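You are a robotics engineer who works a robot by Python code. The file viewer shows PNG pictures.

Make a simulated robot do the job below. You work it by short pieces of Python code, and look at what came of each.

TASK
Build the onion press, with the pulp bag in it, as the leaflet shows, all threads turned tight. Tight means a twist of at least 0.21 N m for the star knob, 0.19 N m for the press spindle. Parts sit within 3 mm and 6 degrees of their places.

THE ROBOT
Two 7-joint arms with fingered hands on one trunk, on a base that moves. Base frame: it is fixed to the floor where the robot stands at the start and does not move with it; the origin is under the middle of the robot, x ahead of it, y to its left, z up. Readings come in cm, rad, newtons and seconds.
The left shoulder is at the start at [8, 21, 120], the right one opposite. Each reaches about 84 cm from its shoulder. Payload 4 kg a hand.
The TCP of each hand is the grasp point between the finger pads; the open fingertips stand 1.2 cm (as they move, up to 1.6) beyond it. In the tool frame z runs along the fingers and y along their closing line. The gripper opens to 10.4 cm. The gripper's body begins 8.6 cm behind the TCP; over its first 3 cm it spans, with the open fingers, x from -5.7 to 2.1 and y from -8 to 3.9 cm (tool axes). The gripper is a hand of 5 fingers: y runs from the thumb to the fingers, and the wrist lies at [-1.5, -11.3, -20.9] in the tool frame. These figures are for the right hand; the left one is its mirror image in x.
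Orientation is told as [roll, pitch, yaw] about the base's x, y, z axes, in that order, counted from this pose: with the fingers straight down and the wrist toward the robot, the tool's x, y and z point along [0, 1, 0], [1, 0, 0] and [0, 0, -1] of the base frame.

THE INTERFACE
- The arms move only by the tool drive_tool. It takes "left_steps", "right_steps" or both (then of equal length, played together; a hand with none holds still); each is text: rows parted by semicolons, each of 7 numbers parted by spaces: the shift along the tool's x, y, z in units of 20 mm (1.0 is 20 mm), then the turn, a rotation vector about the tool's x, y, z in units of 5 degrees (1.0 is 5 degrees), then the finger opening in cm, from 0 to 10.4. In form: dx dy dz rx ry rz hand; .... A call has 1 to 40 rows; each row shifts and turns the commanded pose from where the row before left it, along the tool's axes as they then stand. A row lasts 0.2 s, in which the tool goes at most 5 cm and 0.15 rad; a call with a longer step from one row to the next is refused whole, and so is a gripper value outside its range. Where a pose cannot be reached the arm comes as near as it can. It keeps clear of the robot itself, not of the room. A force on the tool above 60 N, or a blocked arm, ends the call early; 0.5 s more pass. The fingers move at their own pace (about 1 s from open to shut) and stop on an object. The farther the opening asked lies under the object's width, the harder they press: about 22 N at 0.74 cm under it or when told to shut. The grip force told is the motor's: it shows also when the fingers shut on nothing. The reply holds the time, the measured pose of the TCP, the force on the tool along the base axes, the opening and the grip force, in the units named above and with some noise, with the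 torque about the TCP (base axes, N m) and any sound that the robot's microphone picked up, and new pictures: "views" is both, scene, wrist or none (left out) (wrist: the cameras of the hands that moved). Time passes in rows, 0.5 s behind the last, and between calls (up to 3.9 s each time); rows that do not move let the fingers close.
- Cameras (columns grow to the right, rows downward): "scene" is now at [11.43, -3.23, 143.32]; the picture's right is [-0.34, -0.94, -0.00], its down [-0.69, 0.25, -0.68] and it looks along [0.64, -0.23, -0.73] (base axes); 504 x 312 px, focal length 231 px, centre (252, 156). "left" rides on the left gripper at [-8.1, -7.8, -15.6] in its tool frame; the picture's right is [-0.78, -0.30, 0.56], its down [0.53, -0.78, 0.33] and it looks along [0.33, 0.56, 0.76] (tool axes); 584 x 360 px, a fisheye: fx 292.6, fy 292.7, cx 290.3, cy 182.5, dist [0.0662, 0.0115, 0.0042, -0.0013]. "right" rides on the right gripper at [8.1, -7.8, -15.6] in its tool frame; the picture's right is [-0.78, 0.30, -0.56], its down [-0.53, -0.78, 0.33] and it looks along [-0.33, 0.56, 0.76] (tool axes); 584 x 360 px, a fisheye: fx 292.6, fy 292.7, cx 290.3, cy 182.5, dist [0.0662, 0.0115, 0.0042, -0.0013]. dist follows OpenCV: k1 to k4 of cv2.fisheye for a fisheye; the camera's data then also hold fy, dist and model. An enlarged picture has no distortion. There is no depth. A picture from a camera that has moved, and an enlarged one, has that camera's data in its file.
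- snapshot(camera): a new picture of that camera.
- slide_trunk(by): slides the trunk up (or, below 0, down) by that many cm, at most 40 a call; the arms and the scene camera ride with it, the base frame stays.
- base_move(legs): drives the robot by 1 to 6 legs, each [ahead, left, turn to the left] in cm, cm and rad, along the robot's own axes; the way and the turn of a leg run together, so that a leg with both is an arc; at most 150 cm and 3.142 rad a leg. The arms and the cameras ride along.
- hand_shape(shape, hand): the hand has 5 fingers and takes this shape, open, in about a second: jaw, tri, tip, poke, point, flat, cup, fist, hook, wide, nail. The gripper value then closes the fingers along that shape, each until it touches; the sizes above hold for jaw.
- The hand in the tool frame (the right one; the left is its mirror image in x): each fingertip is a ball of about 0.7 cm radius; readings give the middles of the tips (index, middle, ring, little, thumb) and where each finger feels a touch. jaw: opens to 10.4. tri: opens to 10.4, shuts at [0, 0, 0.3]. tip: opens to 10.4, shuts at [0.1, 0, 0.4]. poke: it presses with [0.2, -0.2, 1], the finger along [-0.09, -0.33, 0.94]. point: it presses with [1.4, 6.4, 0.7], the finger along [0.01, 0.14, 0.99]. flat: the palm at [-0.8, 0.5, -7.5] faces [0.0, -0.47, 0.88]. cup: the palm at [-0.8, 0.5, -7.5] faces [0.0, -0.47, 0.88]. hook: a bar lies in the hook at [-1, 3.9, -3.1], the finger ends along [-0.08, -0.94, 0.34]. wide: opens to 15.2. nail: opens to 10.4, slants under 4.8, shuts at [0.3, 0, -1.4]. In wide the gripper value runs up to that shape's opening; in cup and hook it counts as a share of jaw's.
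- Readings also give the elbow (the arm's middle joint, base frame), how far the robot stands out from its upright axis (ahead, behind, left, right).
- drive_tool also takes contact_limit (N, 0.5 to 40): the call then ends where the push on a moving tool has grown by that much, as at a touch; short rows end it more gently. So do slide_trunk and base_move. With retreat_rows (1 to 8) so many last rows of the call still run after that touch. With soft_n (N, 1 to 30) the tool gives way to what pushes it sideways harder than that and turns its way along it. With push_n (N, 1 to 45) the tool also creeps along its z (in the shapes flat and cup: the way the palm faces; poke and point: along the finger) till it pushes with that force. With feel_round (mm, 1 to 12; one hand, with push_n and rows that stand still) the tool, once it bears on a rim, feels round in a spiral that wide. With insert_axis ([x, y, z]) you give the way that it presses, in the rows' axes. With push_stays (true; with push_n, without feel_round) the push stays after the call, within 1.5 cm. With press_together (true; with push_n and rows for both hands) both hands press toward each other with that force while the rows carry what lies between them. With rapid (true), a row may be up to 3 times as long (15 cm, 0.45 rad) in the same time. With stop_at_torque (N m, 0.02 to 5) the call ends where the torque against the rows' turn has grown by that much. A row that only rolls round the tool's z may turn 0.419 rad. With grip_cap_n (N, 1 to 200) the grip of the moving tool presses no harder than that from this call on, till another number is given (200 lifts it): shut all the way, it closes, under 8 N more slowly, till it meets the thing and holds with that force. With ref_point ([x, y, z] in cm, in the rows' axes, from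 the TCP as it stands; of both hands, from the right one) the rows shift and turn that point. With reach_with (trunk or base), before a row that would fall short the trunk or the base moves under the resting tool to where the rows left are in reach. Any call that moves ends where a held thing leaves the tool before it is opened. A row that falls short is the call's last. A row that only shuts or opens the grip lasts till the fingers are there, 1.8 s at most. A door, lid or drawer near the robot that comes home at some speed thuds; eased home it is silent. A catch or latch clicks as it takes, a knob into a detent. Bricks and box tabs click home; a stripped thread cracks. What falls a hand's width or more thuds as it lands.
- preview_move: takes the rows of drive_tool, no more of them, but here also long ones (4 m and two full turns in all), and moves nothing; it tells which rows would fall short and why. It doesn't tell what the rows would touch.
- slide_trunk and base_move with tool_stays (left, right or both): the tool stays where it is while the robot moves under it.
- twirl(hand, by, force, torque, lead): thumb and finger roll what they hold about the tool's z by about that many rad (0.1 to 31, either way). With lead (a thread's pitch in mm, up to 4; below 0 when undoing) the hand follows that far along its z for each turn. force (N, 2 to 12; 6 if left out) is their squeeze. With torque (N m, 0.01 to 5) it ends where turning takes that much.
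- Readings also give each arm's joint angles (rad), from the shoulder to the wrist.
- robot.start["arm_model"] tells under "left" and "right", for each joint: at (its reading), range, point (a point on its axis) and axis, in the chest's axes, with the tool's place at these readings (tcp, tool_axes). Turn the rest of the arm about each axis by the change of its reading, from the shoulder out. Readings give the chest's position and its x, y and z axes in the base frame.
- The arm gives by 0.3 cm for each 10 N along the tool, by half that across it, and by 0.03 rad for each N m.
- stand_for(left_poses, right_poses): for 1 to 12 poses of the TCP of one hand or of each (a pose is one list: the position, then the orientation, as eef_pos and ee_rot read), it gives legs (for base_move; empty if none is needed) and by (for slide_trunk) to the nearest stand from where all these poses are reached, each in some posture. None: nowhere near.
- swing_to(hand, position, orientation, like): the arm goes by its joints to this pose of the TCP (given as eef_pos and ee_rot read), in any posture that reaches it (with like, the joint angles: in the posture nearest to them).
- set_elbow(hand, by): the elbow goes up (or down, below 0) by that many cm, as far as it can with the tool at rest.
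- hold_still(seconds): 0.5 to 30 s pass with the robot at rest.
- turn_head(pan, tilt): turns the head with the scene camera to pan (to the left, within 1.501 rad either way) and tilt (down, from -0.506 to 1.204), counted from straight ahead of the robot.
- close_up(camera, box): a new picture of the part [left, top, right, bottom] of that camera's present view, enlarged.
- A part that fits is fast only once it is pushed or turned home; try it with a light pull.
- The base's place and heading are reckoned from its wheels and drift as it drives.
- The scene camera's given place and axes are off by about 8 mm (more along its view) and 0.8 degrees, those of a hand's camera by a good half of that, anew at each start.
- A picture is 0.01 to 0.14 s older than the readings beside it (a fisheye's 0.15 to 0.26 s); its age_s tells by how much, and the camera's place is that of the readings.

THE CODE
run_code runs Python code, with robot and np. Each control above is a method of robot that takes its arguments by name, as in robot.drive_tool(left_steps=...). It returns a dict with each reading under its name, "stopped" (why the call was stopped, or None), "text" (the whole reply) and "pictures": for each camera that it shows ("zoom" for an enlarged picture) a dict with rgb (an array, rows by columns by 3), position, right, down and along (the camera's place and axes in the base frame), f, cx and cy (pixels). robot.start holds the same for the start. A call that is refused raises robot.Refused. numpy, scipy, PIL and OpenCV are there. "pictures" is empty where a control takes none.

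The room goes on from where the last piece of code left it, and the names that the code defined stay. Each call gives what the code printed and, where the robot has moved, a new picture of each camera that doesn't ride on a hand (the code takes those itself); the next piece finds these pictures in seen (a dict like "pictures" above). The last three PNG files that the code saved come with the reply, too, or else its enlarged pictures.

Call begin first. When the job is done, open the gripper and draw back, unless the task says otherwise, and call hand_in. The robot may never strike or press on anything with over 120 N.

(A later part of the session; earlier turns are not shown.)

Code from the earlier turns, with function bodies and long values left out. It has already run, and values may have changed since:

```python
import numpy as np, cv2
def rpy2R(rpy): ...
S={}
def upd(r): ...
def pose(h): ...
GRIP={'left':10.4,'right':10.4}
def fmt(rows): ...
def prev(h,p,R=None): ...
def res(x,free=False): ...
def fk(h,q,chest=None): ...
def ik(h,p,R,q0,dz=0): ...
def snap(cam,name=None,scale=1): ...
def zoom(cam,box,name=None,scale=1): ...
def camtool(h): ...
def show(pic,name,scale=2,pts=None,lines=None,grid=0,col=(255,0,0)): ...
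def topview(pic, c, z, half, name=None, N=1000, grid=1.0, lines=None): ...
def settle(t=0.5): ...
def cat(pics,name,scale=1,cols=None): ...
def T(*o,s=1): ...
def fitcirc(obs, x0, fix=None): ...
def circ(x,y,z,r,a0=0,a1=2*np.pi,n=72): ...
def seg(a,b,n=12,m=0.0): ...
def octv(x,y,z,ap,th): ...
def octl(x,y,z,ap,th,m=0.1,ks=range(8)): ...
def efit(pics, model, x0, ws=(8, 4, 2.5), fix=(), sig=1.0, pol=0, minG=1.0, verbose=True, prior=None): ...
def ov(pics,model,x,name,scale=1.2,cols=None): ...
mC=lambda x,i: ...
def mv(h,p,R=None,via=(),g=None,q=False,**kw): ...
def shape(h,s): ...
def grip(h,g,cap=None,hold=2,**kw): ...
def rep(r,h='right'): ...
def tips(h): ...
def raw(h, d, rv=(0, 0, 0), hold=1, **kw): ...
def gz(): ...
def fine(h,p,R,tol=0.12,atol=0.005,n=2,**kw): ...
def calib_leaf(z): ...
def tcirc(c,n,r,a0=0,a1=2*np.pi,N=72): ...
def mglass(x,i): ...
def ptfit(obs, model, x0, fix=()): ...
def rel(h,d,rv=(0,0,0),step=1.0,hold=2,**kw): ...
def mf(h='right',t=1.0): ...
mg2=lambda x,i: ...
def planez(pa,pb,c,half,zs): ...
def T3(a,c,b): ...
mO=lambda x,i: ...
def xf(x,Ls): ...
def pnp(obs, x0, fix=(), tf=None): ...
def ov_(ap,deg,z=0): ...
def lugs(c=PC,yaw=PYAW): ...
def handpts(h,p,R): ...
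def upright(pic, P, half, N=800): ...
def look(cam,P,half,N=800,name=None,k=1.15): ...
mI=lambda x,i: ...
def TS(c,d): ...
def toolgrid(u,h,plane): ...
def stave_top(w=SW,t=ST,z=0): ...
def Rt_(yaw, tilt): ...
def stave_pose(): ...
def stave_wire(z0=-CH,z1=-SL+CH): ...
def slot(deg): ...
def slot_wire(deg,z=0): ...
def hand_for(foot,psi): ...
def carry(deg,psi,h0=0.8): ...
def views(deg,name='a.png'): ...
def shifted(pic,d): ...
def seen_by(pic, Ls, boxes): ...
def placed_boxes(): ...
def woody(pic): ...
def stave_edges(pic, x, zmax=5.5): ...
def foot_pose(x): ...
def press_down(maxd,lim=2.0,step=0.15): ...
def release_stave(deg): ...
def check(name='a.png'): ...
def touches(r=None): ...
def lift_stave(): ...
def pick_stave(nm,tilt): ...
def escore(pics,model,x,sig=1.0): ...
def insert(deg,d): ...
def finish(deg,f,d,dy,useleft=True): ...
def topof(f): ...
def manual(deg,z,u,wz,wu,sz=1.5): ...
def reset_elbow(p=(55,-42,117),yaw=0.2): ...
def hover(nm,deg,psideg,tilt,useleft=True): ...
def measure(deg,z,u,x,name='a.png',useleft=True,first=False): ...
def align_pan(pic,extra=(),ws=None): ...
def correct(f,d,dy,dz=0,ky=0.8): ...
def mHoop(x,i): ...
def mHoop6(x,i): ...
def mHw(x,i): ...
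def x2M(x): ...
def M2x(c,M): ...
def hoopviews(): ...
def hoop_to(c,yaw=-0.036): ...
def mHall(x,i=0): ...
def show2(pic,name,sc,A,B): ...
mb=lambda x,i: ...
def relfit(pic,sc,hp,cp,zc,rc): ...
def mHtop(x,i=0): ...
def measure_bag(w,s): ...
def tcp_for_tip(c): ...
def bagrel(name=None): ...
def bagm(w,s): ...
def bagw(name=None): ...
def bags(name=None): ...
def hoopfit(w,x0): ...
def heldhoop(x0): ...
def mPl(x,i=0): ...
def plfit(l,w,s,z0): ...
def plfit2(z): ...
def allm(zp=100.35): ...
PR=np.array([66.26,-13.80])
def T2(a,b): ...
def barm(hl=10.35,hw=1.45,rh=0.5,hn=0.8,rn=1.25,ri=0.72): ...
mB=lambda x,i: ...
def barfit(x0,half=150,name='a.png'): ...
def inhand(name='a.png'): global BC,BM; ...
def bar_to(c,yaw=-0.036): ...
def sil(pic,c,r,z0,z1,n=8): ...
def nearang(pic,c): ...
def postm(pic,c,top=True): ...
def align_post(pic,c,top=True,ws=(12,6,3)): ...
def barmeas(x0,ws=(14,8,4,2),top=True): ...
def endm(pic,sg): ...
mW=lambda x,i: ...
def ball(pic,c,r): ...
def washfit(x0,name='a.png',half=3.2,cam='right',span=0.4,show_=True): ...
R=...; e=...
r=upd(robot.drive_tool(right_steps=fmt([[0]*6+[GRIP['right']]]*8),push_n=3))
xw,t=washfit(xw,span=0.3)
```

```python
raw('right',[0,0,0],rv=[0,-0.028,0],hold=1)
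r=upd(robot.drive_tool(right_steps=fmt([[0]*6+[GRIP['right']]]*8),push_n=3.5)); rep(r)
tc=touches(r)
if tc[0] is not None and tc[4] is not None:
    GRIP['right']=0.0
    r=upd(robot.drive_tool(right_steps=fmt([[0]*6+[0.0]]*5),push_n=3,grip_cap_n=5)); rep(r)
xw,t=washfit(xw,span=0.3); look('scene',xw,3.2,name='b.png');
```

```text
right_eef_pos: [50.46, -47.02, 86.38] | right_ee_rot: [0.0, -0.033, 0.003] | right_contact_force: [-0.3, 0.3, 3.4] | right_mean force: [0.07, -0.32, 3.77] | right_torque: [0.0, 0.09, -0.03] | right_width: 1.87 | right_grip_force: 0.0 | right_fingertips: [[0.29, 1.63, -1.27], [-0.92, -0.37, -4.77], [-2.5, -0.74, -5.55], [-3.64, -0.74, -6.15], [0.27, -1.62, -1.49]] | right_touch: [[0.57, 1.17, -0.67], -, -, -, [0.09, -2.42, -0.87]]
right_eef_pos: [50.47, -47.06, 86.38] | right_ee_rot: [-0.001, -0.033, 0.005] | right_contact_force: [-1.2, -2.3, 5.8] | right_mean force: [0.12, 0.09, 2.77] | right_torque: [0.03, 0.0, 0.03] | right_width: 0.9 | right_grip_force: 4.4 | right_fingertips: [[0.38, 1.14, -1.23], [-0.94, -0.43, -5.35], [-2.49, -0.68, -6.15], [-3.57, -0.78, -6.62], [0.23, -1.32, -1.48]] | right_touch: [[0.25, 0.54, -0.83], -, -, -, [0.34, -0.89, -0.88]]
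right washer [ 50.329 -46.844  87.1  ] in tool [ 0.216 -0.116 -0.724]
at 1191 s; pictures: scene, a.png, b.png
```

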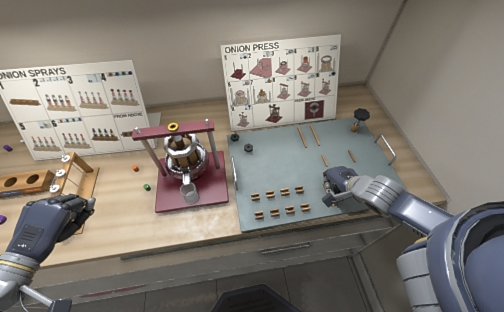

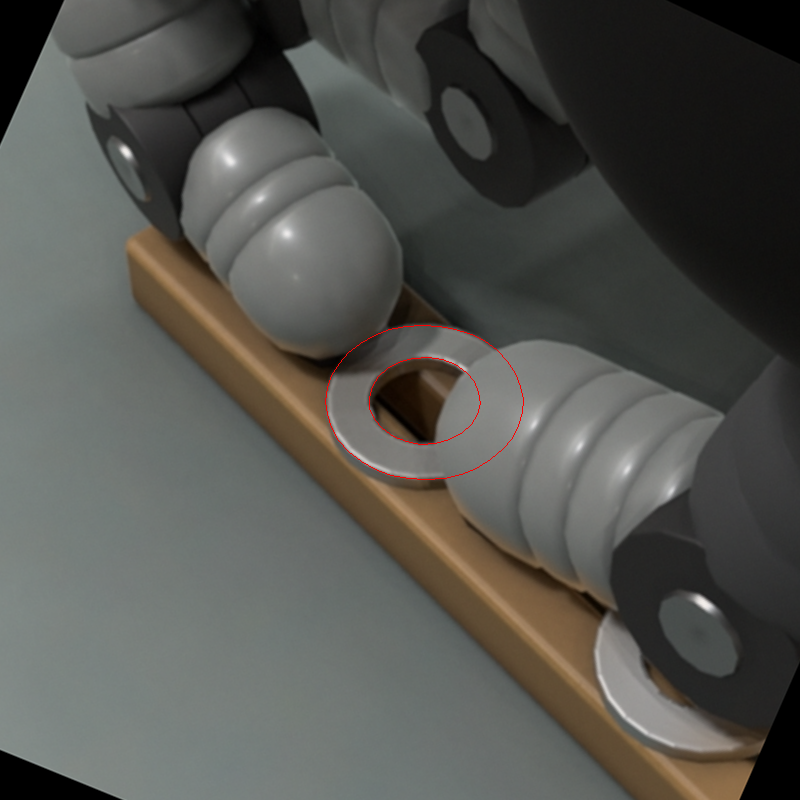

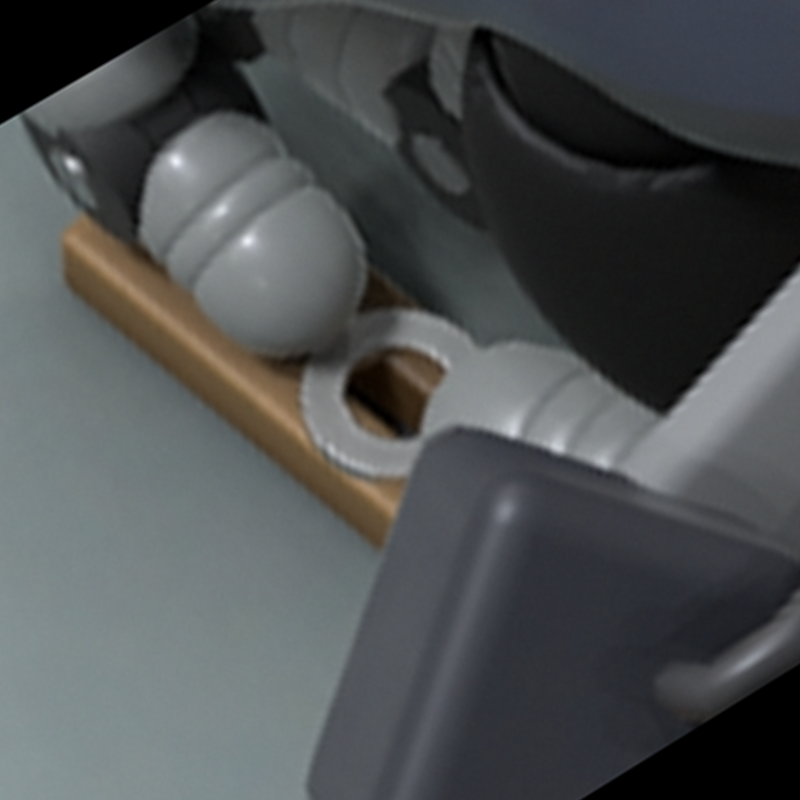

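```python
r=rel('right',[0,0,1.6],step=0.8); rep(r)
p,R=pose('right'); c=p+R@np.array([0.25,-0.15,-0.85]); look('right',c,3.2,name='a.png'); look('scene',c,3.2,name='b.png');
```

```text
right_eef_pos: [50.55, -47.15, 87.72] | right_ee_rot: [0.0, -0.033, 0.005] | right_contact_force: [-0.2, -1.0, -0.3] | right_mean force: [-0.29, 0.28, -0.46] | right_torque: [0.02, -0.01, 0.03] | right_width: 0.89 | right_grip_force: 2.1 | right_fingertips: [[0.29, 1.07, -1.3], [-0.81, -0.45, -5.48], [-2.49, -0.52, -6.16], [-3.61, -0.74, -6.73], [0.23, -1.32, -1.48]] | right_touch: [[0.11, 0.61, -0.79], -, -, -, [0.12, -0.91, -0.73]]
at 1192 s; pictures: scene, a.png, b.png
```

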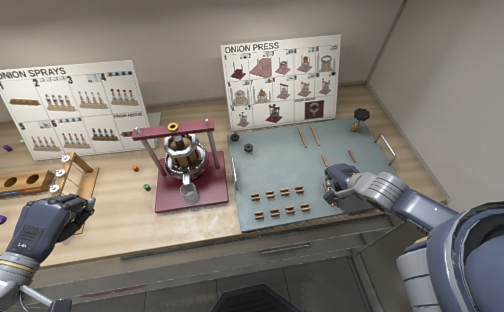

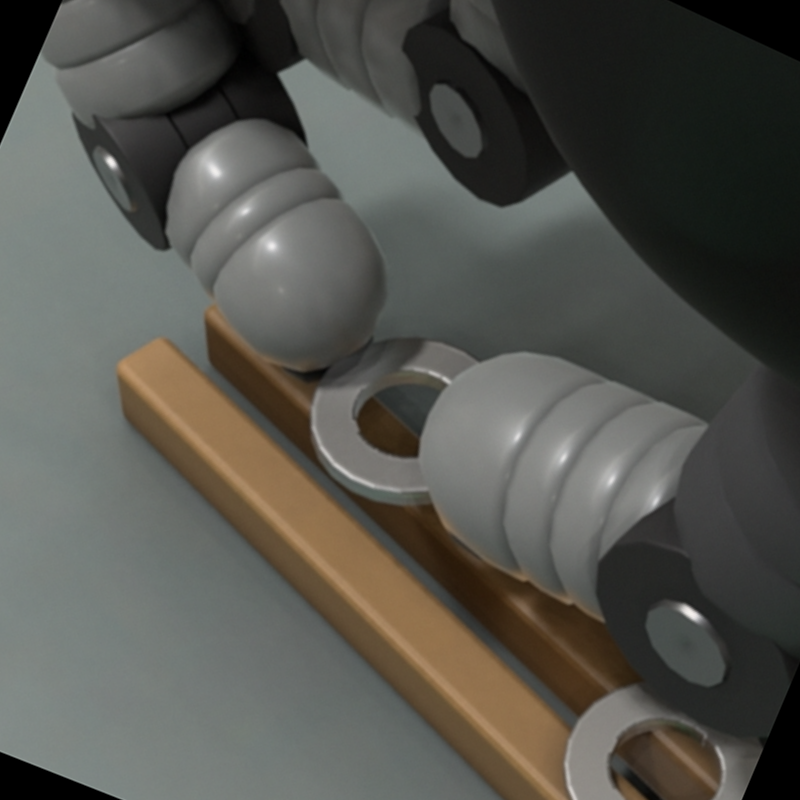

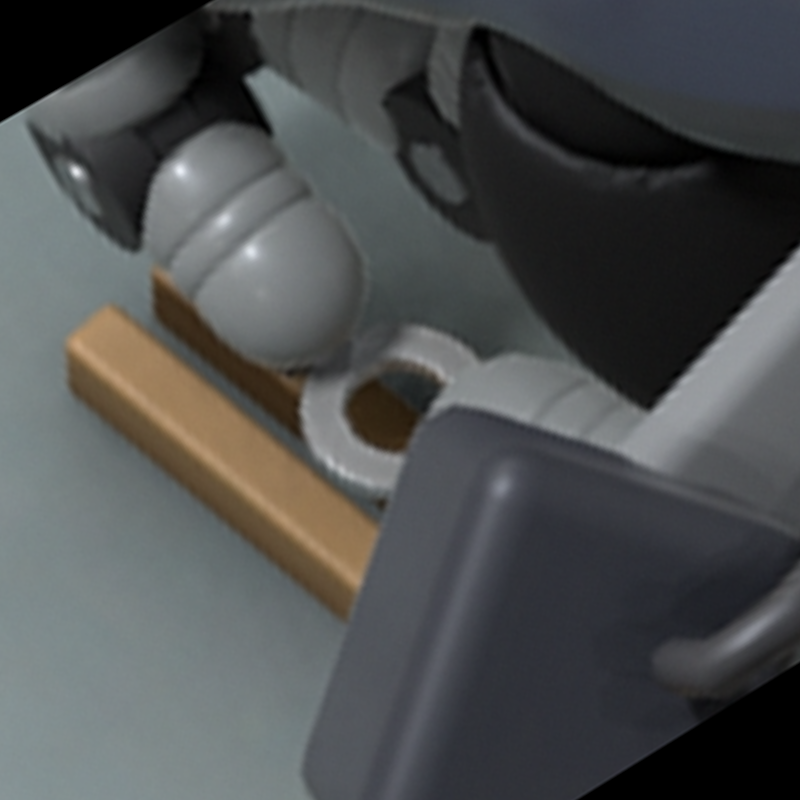

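```python
def wm(x,i=0): return xf(np.r_[x[:5],0],[circ(0,0,0,0.79,0.5,2.7,20),circ(0,0,0,0.79,-1.3,-0.4,8),circ(0,0,0,0.445,-1.4,2.6,24),circ(0,0,-0.16,0.8,1.6,2.8,12)])
def w_inhand(name='a.png',fix=(2,)):
    global WT
    p,R=pose('right'); c=p+R@WT[:3]; u=look('right',c,2.2)
    def m(x,i): # model in hand-aligned frame
        Rz=R@rpy2R([0,0,0]).T; return [(L-c)@Rz.T+c for L in wm(np.r_[c+x[:3],x[3:5]])]
    x=efit([u],m,[0,0,0,WT[3],WT[4]],ws=(16,8,4),fix=fix,verbose=False); show(u,name,1,lines=m(x,0))
    WT=np.r_[WT[:3]+rpy2R([0,0,0]).T@x[:3],x[3:5]]; print('washer in tool',WT); return u
WT=np.array([0.25,-0.15,-0.8,0,0])
w_inhand(); rep(upd(robot.hold_still(seconds=5))); w_inhand()
mv('right',[54,-44,92],0.1,step=1.0); rep(settle()); w_inhand('b.png');
```

```text
washer in tool [ 0.259 -0.276 -0.8    0.002  0.034]
right_eef_pos: [50.55, -47.14, 87.72] | right_ee_rot: [0.0, -0.033, 0.005] | right_contact_force: [0.2, -0.1, 0.4] | right_mean force: [-0.07, -0.06, -0.01] | right_torque: [0.0, -0.02, 0.01] | right_width: 0.89 | right_grip_force: 3.5 | right_fingertips: [[0.29, 1.07, -1.3], [-0.81, -0.45, -5.48], [-2.49, -0.52, -6.16], [-3.61, -0.74, -6.73], [0.23, -1.32, -1.48]] | right_touch: [[0.11, 0.62, -0.79], -, -, -, [0.1, -0.87, -0.76]]
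washer in tool [ 0.255 -0.27  -0.8    0.003  0.031]
right at [53.97, -44.03, 92.09] [0.004, 0.002, 0.101] err [-0.03 -0.03  0.09] elbow [18.95, -63.99, 119.33] q [1.536, 1.18, -2.023, 1.948, 0.635, -0.784, 0.672] w 0.89 gf 2.8
right_eef_pos: [53.98, -44.04, 92.1] | right_ee_rot: [0.002, 0.002, 0.101] | right_contact_force: [0.2, 1.0, -0.1] | right_mean force: [-0.31, 0.19, -0.05] | right_torque: [0.01, 0.03, 0.01] | right_width: 0.89 | right_grip_force: 3.2 | right_fingertips: [[0.29, 1.07, -1.3], [-0.81, -0.45, -5.48], [-2.49, -0.52, -6.16], [-3.61, -0.74, -6.73], [0.23, -1.32, -1.48]] | right_touch: [[0.08, 0.65, -0.72], -, -, -, [0.16, -0.89, -0.72]]
washer in tool [ 0.347 -0.219 -0.8   -0.011  0.056]
at 1201 s; pictures: scene, a.png, b.png
```

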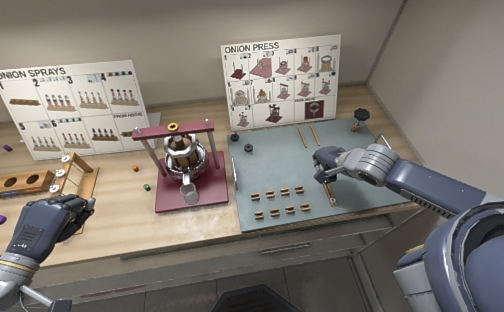

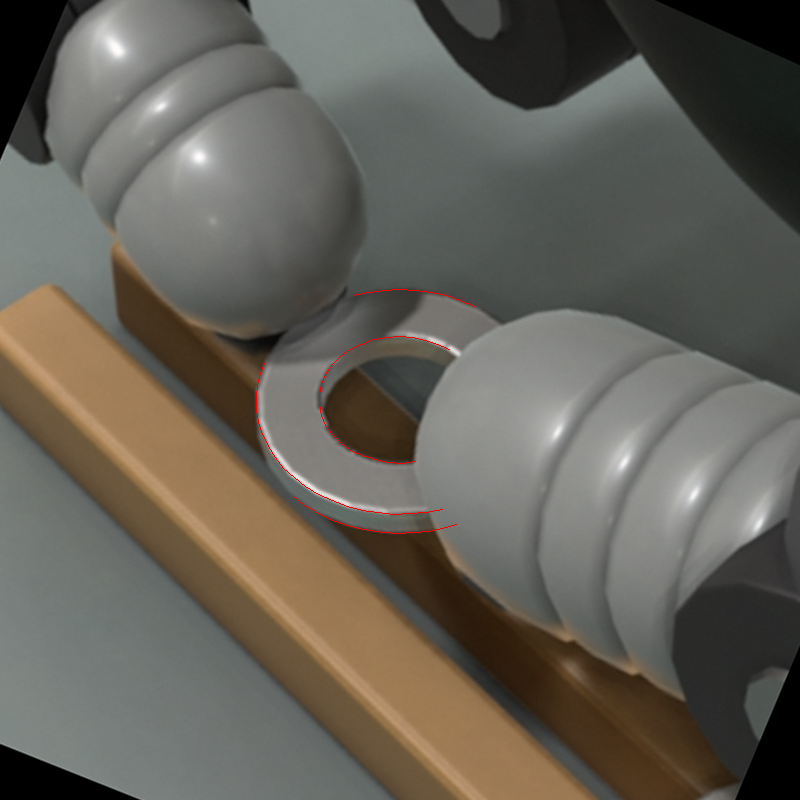

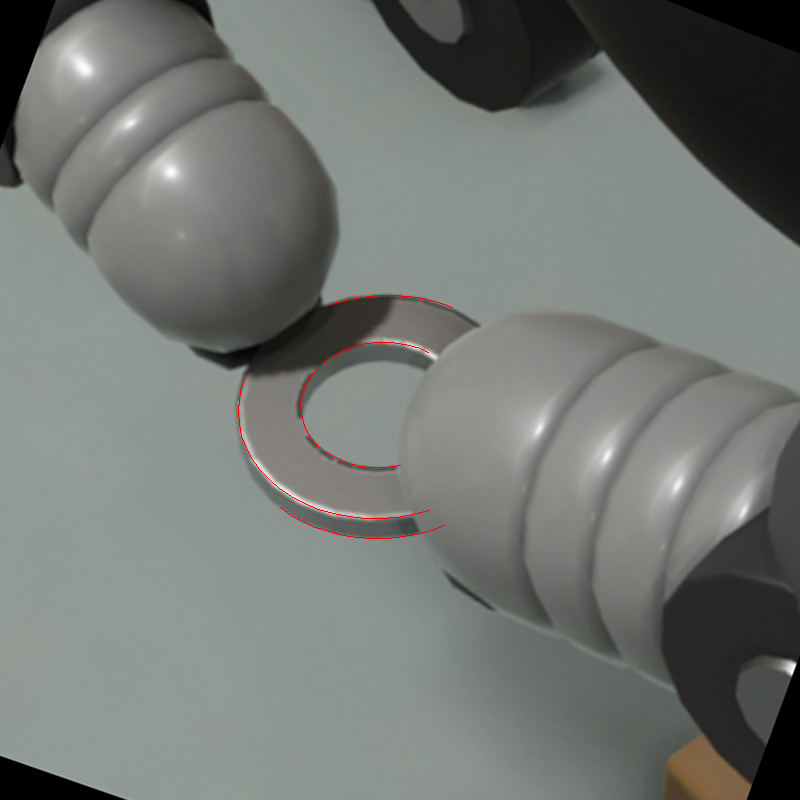

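```python
mv('right',[60,-30,108],0.5,via=[([57,-38,100],0.3)],step=1.5,astep=0.06)
w_inhand()
Rw=rpy2R([0,0,0.7]); WT[:3]=[0.28,-0.2,-0.8]
def w_to(c,R=None):
    R=Rw if R is None else R; return np.array(c)-R@WT[:3]
mv('right',w_to([PR[0],PR[1],113]),Rw,via=[([62,-22,112.5],0.6)],step=1.5,astep=0.06)
mv('right',w_to([PR[0],PR[1],110.1]),Rw,step=0.8,contact_limit=3); rep(settle())
c=np.r_[PR,109.4]
l=look('left',c,2.6); w=look('right',c,2.6); s=look('scene',c,2.6)
show(l,'a.png',1.2); show(w,'b.png',1.2); show(s,'c.png',1.2)
```

```text
right at [60.0, -29.96, 107.98] [0.002, -0.002, 0.504] err [ 0.    0.04 -0.02] elbow [34.43, -61.94, 128.06] q [0.995, 1.518, -1.571, 1.934, 1.215, -1.009, 0.524] w 0.89 gf 3.6
washer in tool [ 0.423 -0.25  -0.8    0.002  0.048]
right at [66.53, -13.96, 112.29] [0.0, 0.003, 0.703] err [-0.063 -0.075  0.09 ] elbow [46.42, -49.72, 130.77] q [0.414, 1.616, -1.487, 1.494, 1.349, -1.063, 0.438] w 0.89 gf 2.6
right at [66.63, -13.85, 109.38] [-0.005, -0.001, 0.703] err [0.037 0.035 0.08 ] elbow [46.4, -49.66, 129.44] q [0.417, 1.569, -1.541, 1.503, 1.29, -1.009, 0.459] w 0.89 gf 2.7
right_eef_pos: [66.63, -13.84, 109.37] | right_ee_rot: [-0.005, -0.001, 0.703] | right_contact_force: [-1.2, 0.1, -0.2] | right_mean force: [-0.29, 0.06, 0.13] | right_torque: [-0.02, 0.03, -0.03] | right_width: 0.89 | right_grip_force: 2.5 | right_fingertips: [[0.29, 1.07, -1.3], [-0.81, -0.45, -5.48], [-2.49, -0.52, -6.16], [-3.61, -0.74, -6.73], [0.23, -1.32, -1.48]] | right_touch: [[0.03, 0.54, -0.83], -, -, -, [0.12, -0.95, -0.72]]
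at 1214 s; pictures: scene, a.png, b.png, c.png
```

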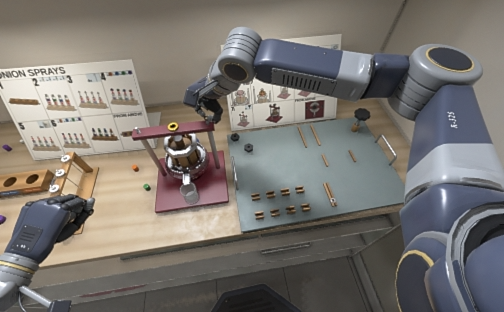

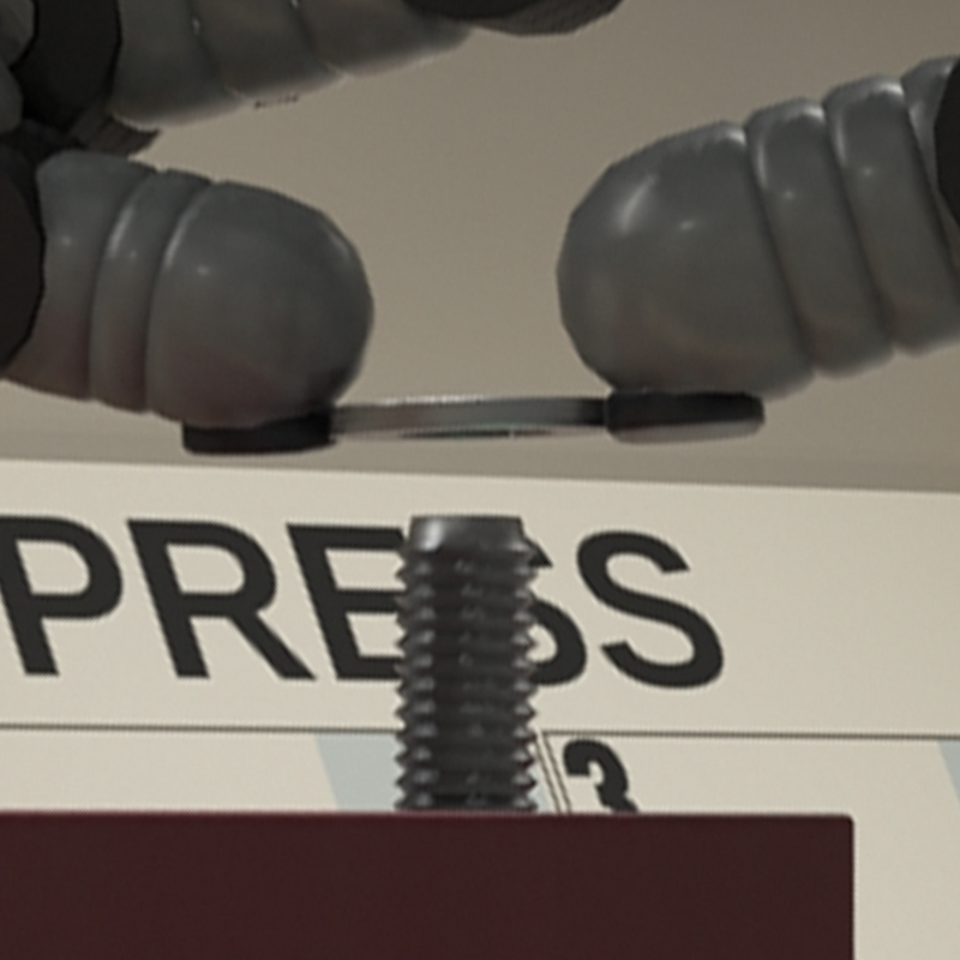

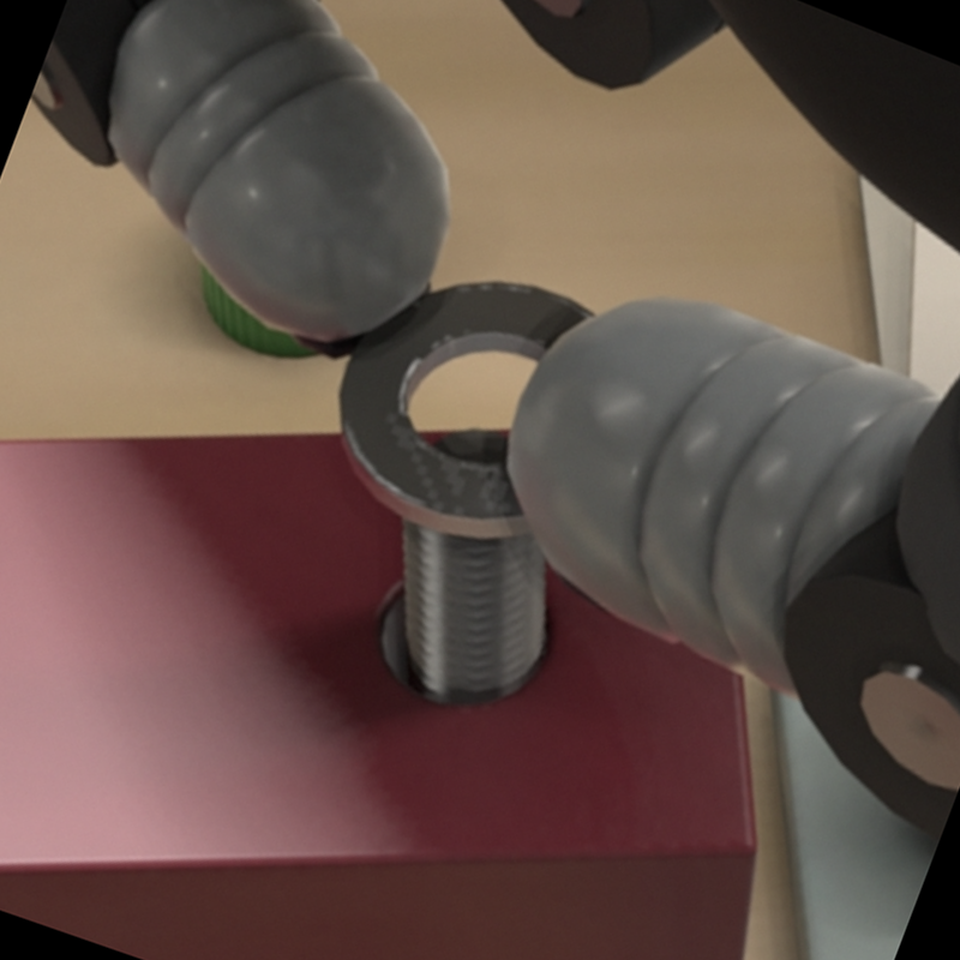

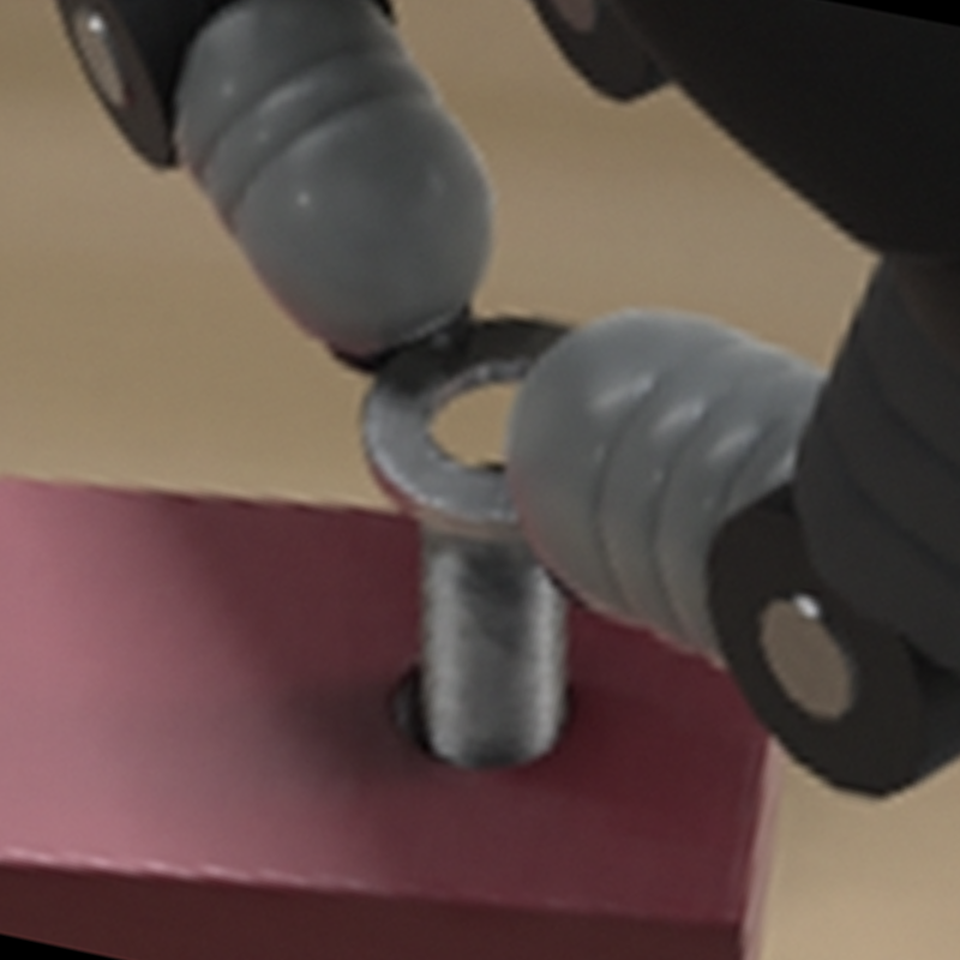

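```python
def three(c,half=2.2,name='a.png'):
    l=look('left',c,half,N=640); w=look('right',c,half,N=640); s=look('scene',c,half,N=640); cat([l,w,s],name); return l,w,s
p,R=pose('right'); ax=R[:,0]
raw('right',np.array([-0.05,0.08,-0.28])+R[:,1]*0.03,rv=-ax*0.04,hold=3)
three(np.r_[PR,109.2]);
```

```text
at 1215 s; pictures: scene, a.png
```

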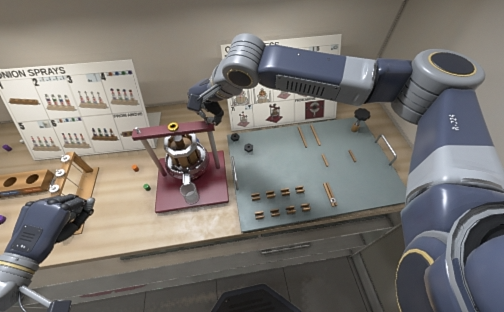

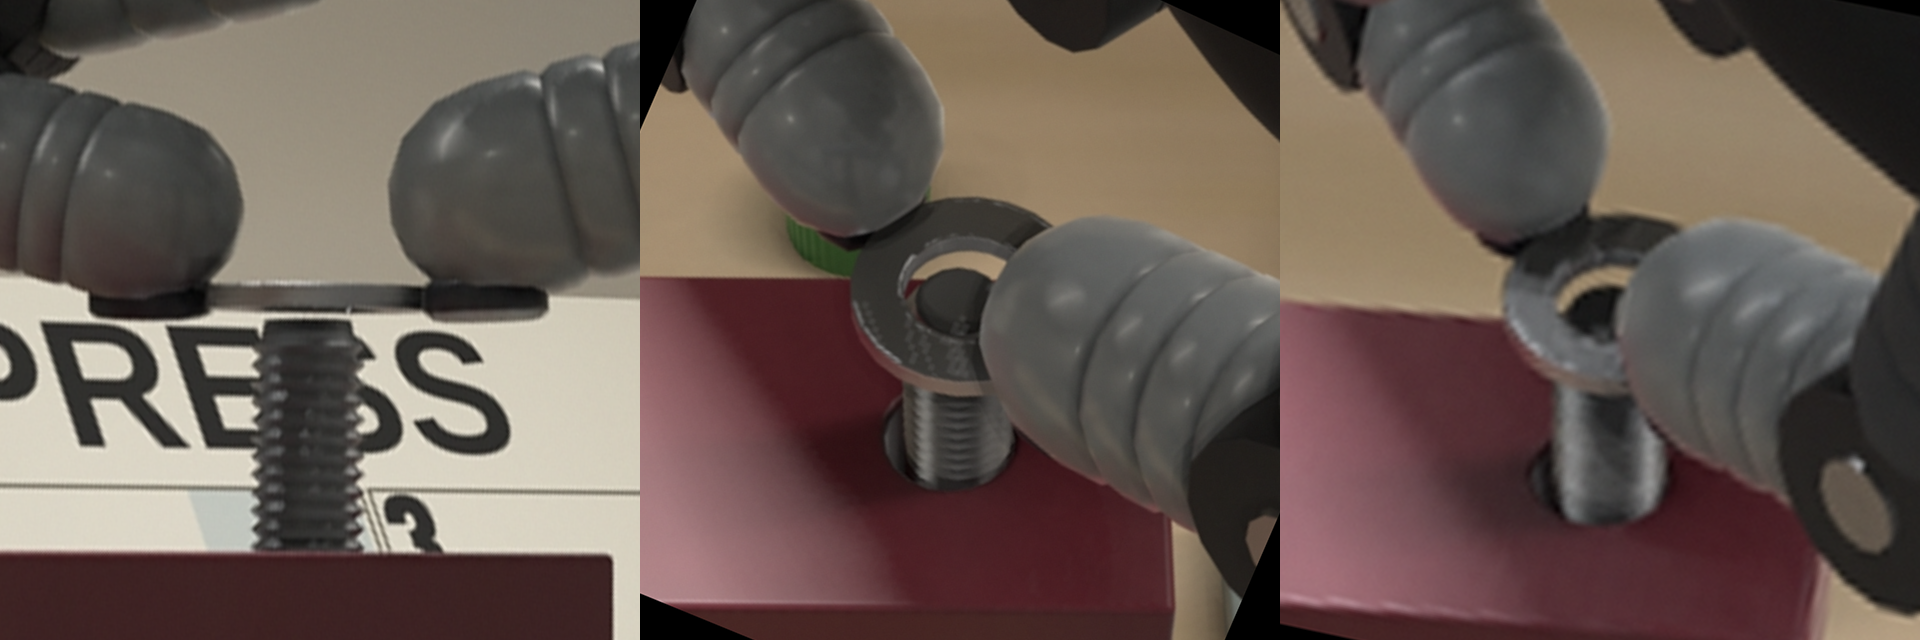

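```python
raw('right',[0.03,0.055,-0.1],hold=2)
r=rel('right',[0,0,-0.45],step=0.08,contact_limit=2.5); rep(r)
three(np.r_[PR,108.8]);
```

```text
right_eef_pos: [66.73, -13.79, 108.28] | right_ee_rot: [-0.002, -0.036, 0.702] | right_contact_force: [-1.0, 0.2, -0.7] | right_mean force: [-0.03, 0.25, -0.11] | right_torque: [-0.01, 0.02, 0.0] | right_width: 0.89 | right_grip_force: 3.2 | right_fingertips: [[0.29, 1.07, -1.3], [-0.81, -0.45, -5.48], [-2.49, -0.52, -6.16], [-3.61, -0.74, -6.73], [0.23, -1.32, -1.48]] | right_touch: [[0.04, 0.59, -0.77], -, -, -, [0.17, -0.95, -0.74]]
at 1217 s; pictures: scene, a.png
```

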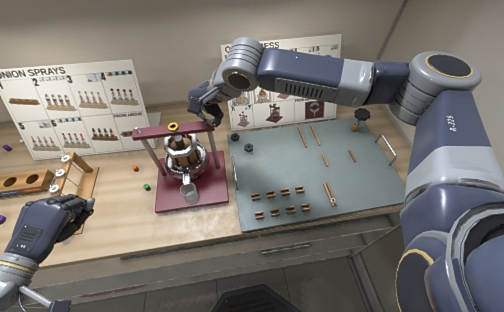

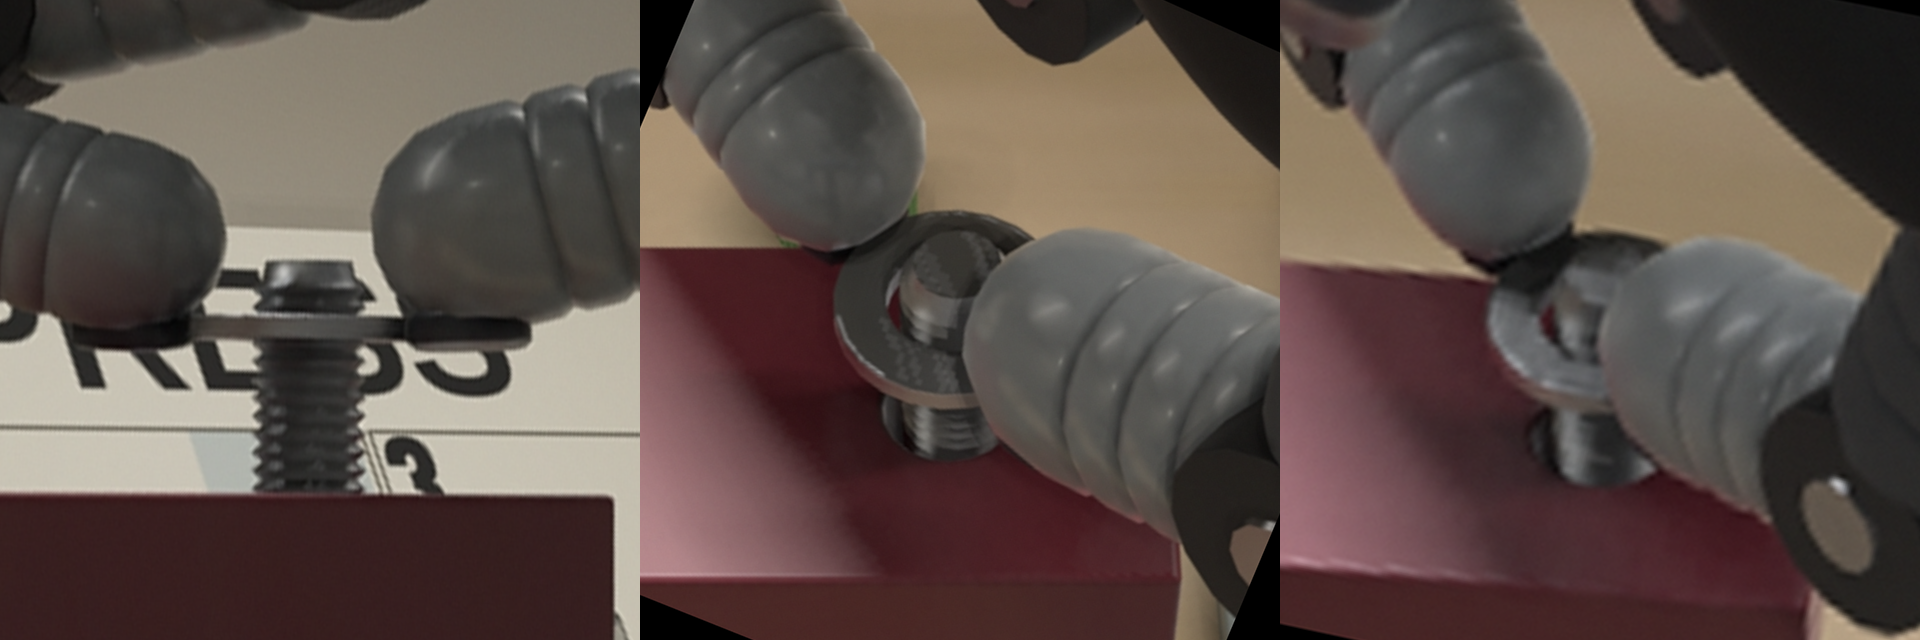

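```python
raw('right',[-0.03,-0.04,0],hold=0)
r=rel('right',[0,0,-0.75],step=0.1,contact_limit=2.5); rep(r)
grip('right',2.4,hold=4)
r=rel('right',[0,0,2.5],step=0.5,contact_limit=3); print(r['stopped'])
three(np.r_[PR,108.2]);
```

```text
right_eef_pos: [66.58, -13.86, 107.64] | right_ee_rot: [-0.002, -0.036, 0.702] | right_contact_force: [0.5, 0.3, -0.1] | right_mean force: [0.4, 0.41, 0.08] | right_torque: [0.01, -0.04, 0.02] | right_width: 0.88 | right_grip_force: 3.1 | right_fingertips: [[0.29, 1.07, -1.3], [-0.81, -0.45, -5.48], [-2.49, -0.52, -6.16], [-3.61, -0.74, -6.73], [0.18, -1.43, -1.56]] | right_touch: [[0.14, 0.63, -0.73], -, -, -, [0.12, -0.95, -0.67]]
right_eef_pos: [66.58, -13.88, 107.65] | right_ee_rot: [-0.002, -0.036, 0.702] | right_contact_force: [1.3, 0.3, 0.2] | right_mean force: [0.06, 0.0, 0.1] | right_torque: [0.02, -0.04, -0.02] | right_width: 2.43 | right_grip_force: 0.1 | right_fingertips: [[0.25, 1.92, -1.42], [-0.82, -0.36, -4.81], [-2.5, -0.7, -5.56], [-3.61, -0.82, -6.23], [0.22, -1.88, -1.44]]
None
at 1223 s; pictures: scene, a.png
```

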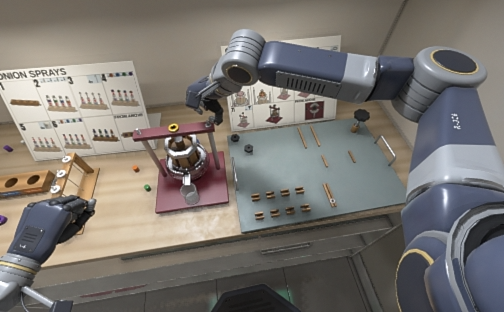

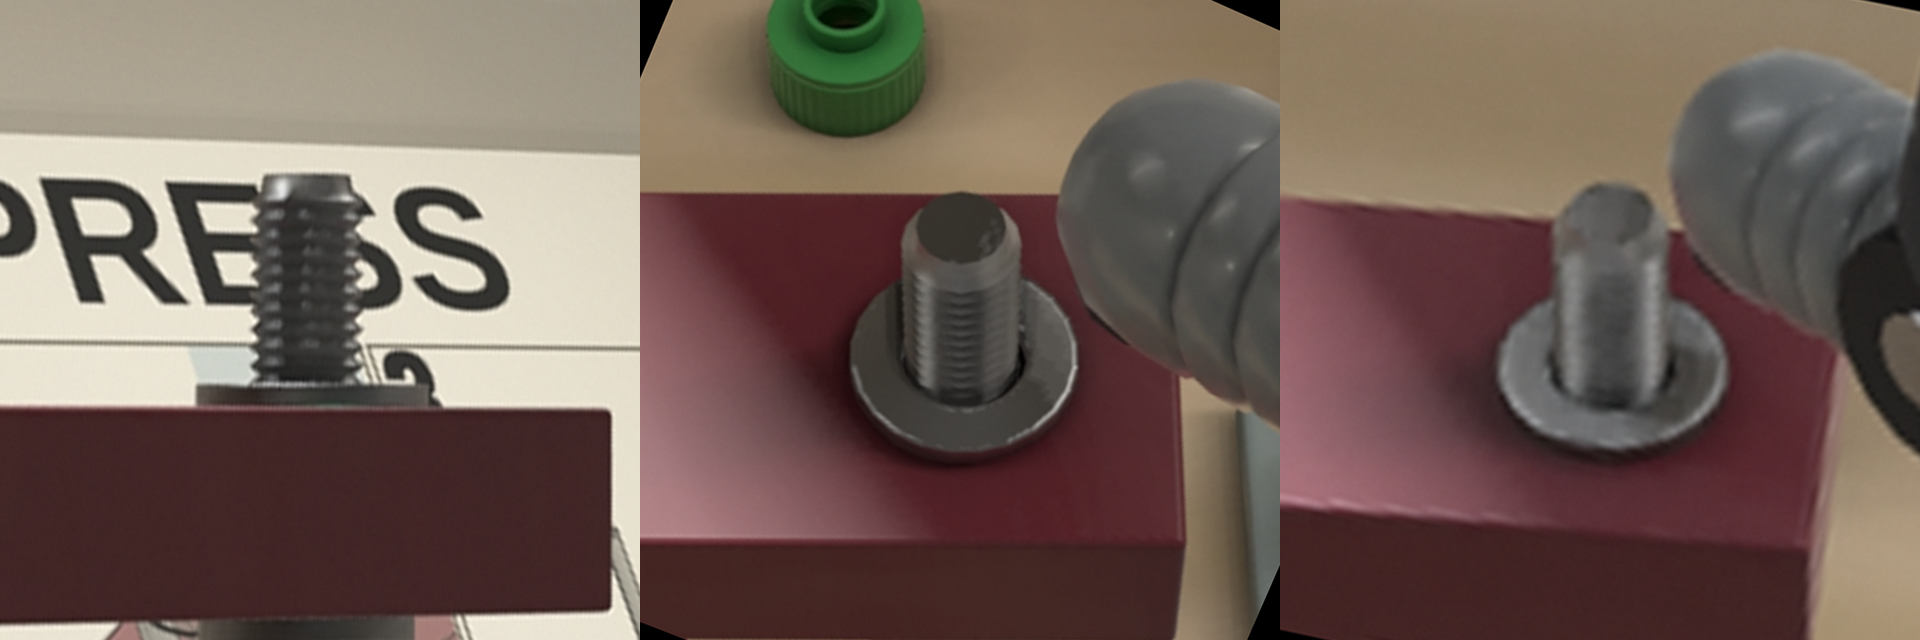

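```python
mv('right',[60,-30,110],0.4,via=[([66,-15,113],0.7)],step=2.5,g=2.0)
mv('right',[50,-46,97],0.0,step=2.5)
Rn_=rpy2R([0,-0.03,0]); prev('right',[47.5,-47.05,86.4],Rn_)
mv('right',[47.5,-47.05,89.5],Rn_,step=1.2,contact_limit=4); settle()
xw,t=washfit([47.4,-46.8,87.1],span=0.5)
mv('right',xw-Rn_@np.array([0.27,-0.08,-0.75])+[0,0,0.45],Rn_,step=0.6,contact_limit=3); settle()
for i in range(4):
    xw,t=washfit(xw,span=0.3); p,R=pose('right'); e=R@np.array([t[0]-0.27,t[1]+0.08,0]); print(p,e)
    if abs(e[1])<0.07 and abs(e[0])<0.12: break
    raw('right',e*0.7,hold=3)
r=upd(robot.drive_tool(right_steps=fmt([[0]*6+[GRIP['right']]]*10),push_n=3.5)); rep(r)
xw,t=washfit(xw,span=0.3)
```

```text
right at [60.06, -30.14, 110.04] [0.001, 0.003, 0.401] err [ 0.06 -0.14  0.04] elbow [35.07, -61.7, 130.19] q [0.979, 1.58, -1.531, 1.957, 1.211, -1.073, 0.668] w 1.97 gf 0.1
right at [50.03, -45.9, 96.9] [-0.004, -0.003, 0.0] err [ 0.03  0.1  -0.1 ] elbow [14.59, -64.77, 122.97] q [1.686, 1.332, -1.997, 2.155, 0.675, -0.852, 0.78] w 1.97 gf 0.0
every row is in reach
right fingertips at the last pose, as now bent (base frame): [[49.1, -46.7, 87.9], [46.9, -47.9, 91.2], [46.5, -49.5, 92.1], [46.4, -50.6, 92.7], [45.6, -46.8, 88.0]]
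right at [47.46, -47.15, 89.44] [-0.002, -0.03, 0.0] err [-0.04 -0.1  -0.06] elbow [12.0, -63.43, 120.85] q [1.796, 1.234, -2.288, 2.033, 0.326, -0.621, 0.892] w 1.97 gf 0.1
right washer [ 47.063 -46.789  87.1  ] in tool [ 0.356 -0.478  2.336]
right at [47.21, -46.96, 86.8] [-0.002, -0.03, 0.0] err [ 0.045  0.099 -0.003] elbow [12.06, -63.28, 119.74] q [1.796, 1.187, -2.347, 1.97, 0.227, -0.581, 0.946] w 1.97 gf 0.0
right washer [ 47.098 -46.76   87.1  ] in tool [ 0.19  -0.113 -0.304]
[ 47.22 -46.95  86.8 ] [-0.033 -0.08  -0.001]
right washer [ 47.099 -46.758  87.1  ] in tool [ 0.201 -0.112 -0.304]
[ 47.22 -46.96  86.8 ] [-0.032 -0.069 -0.001]
right_eef_pos: [47.22, -47.05, 86.31] | right_ee_rot: [-0.002, -0.03, 0.0] | right_contact_force: [-0.4, 1.2, 3.6] | right_mean force: [-0.2, -0.22, 2.2] | right_torque: [0.0, 0.05, 0.0] | right_width: 1.96 | right_grip_force: 0.0 | right_fingertips: [[0.21, 1.73, -1.32], [-0.85, -0.41, -4.65], [-2.43, -0.64, -5.59], [-3.61, -0.82, -6.23], [0.29, -1.79, -1.45]] | right_touch: [[0.63, 1.33, -0.69], -, -, -, [-0.07, -1.64, -0.73]]
right washer [ 46.982 -46.652  87.1  ] in tool [ 0.397 -0.214 -0.798]
at 1243 s; pictures: scene, a.png
```

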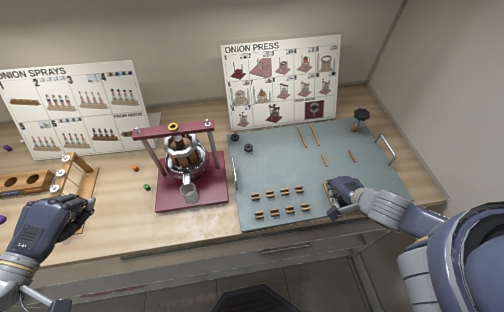

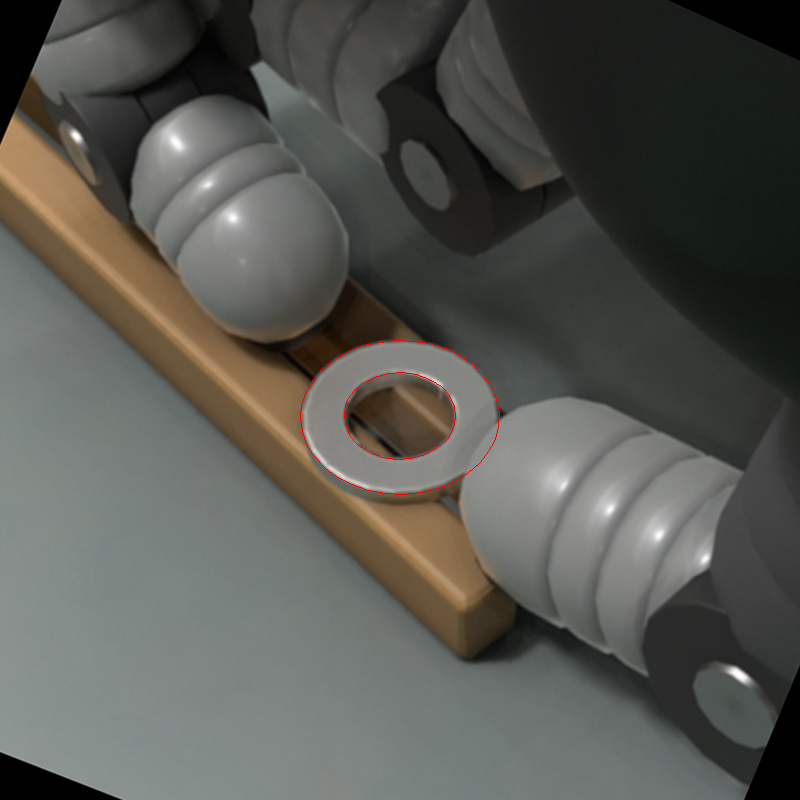

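```python
GRIP['right']=0.0
r=upd(robot.drive_tool(right_steps=fmt([[0]*6+[0.0]]*5),push_n=3,grip_cap_n=5)); rep(r)
r=rel('right',[0,0,1.6],step=0.8); rep(r)
WT=np.array([0.28,-0.2,-0.8,0,0.03]); w_inhand(); rep(upd(robot.hold_still(seconds=3))); w_inhand('b.png');
```

```text
right_eef_pos: [47.23, -47.06, 86.29] | right_ee_rot: [-0.006, -0.031, -0.001] | right_contact_force: [-0.2, -1.1, 3.0] | right_mean force: [0.06, -0.32, 3.1] | right_torque: [-0.02, -0.01, -0.01] | right_width: 0.98 | right_grip_force: 5.2 | right_fingertips: [[0.38, 1.19, -1.26], [-0.86, -0.43, -5.41], [-2.49, -0.67, -6.2], [-3.59, -0.79, -6.68], [0.3, -1.39, -1.49]] | right_touch: [[0.41, 0.68, -0.71], -, -, -, [0.28, -0.89, -0.86]]
right_eef_pos: [47.11, -46.92, 87.84] | right_ee_rot: [-0.004, -0.031, -0.003] | right_contact_force: [0.3, 0.1, -0.9] | right_mean force: [0.28, 0.15, -0.16] | right_torque: [-0.03, 0.0, 0.0] | right_width: 0.98 | right_grip_force: 3.1 | right_fingertips: [[0.38, 1.19, -1.26], [-0.89, -0.31, -5.36], [-2.52, -0.64, -6.11], [-3.74, -0.61, -6.69], [0.3, -1.39, -1.49]] | right_touch: [[0.28, 0.66, -0.65], -, -, -, [0.3, -0.85, -0.69]]
washer in tool [ 0.317 -0.207 -0.8    0.029  0.08 ]
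right_eef_pos: [47.1, -46.91, 87.83] | right_ee_rot: [-0.004, -0.031, -0.003] | right_contact_force: [-0.1, -0.1, 0.2] | right_mean force: [0.05, -0.09, -0.13] | right_torque: [0.0, 0.0, 0.0] | right_width: 0.99 | right_grip_force: 3.1 | right_fingertips: [[0.38, 1.19, -1.26], [-0.89, -0.31, -5.36], [-2.52, -0.64, -6.11], [-3.74, -0.61, -6.69], [0.3, -1.39, -1.49]] | right_touch: [[0.29, 0.71, -0.7], -, -, -, [0.22, -0.81, -0.85]]
washer in tool [ 0.317 -0.207 -0.8    0.031  0.076]
at 1248 s; pictures: scene, a.png, b.png
```

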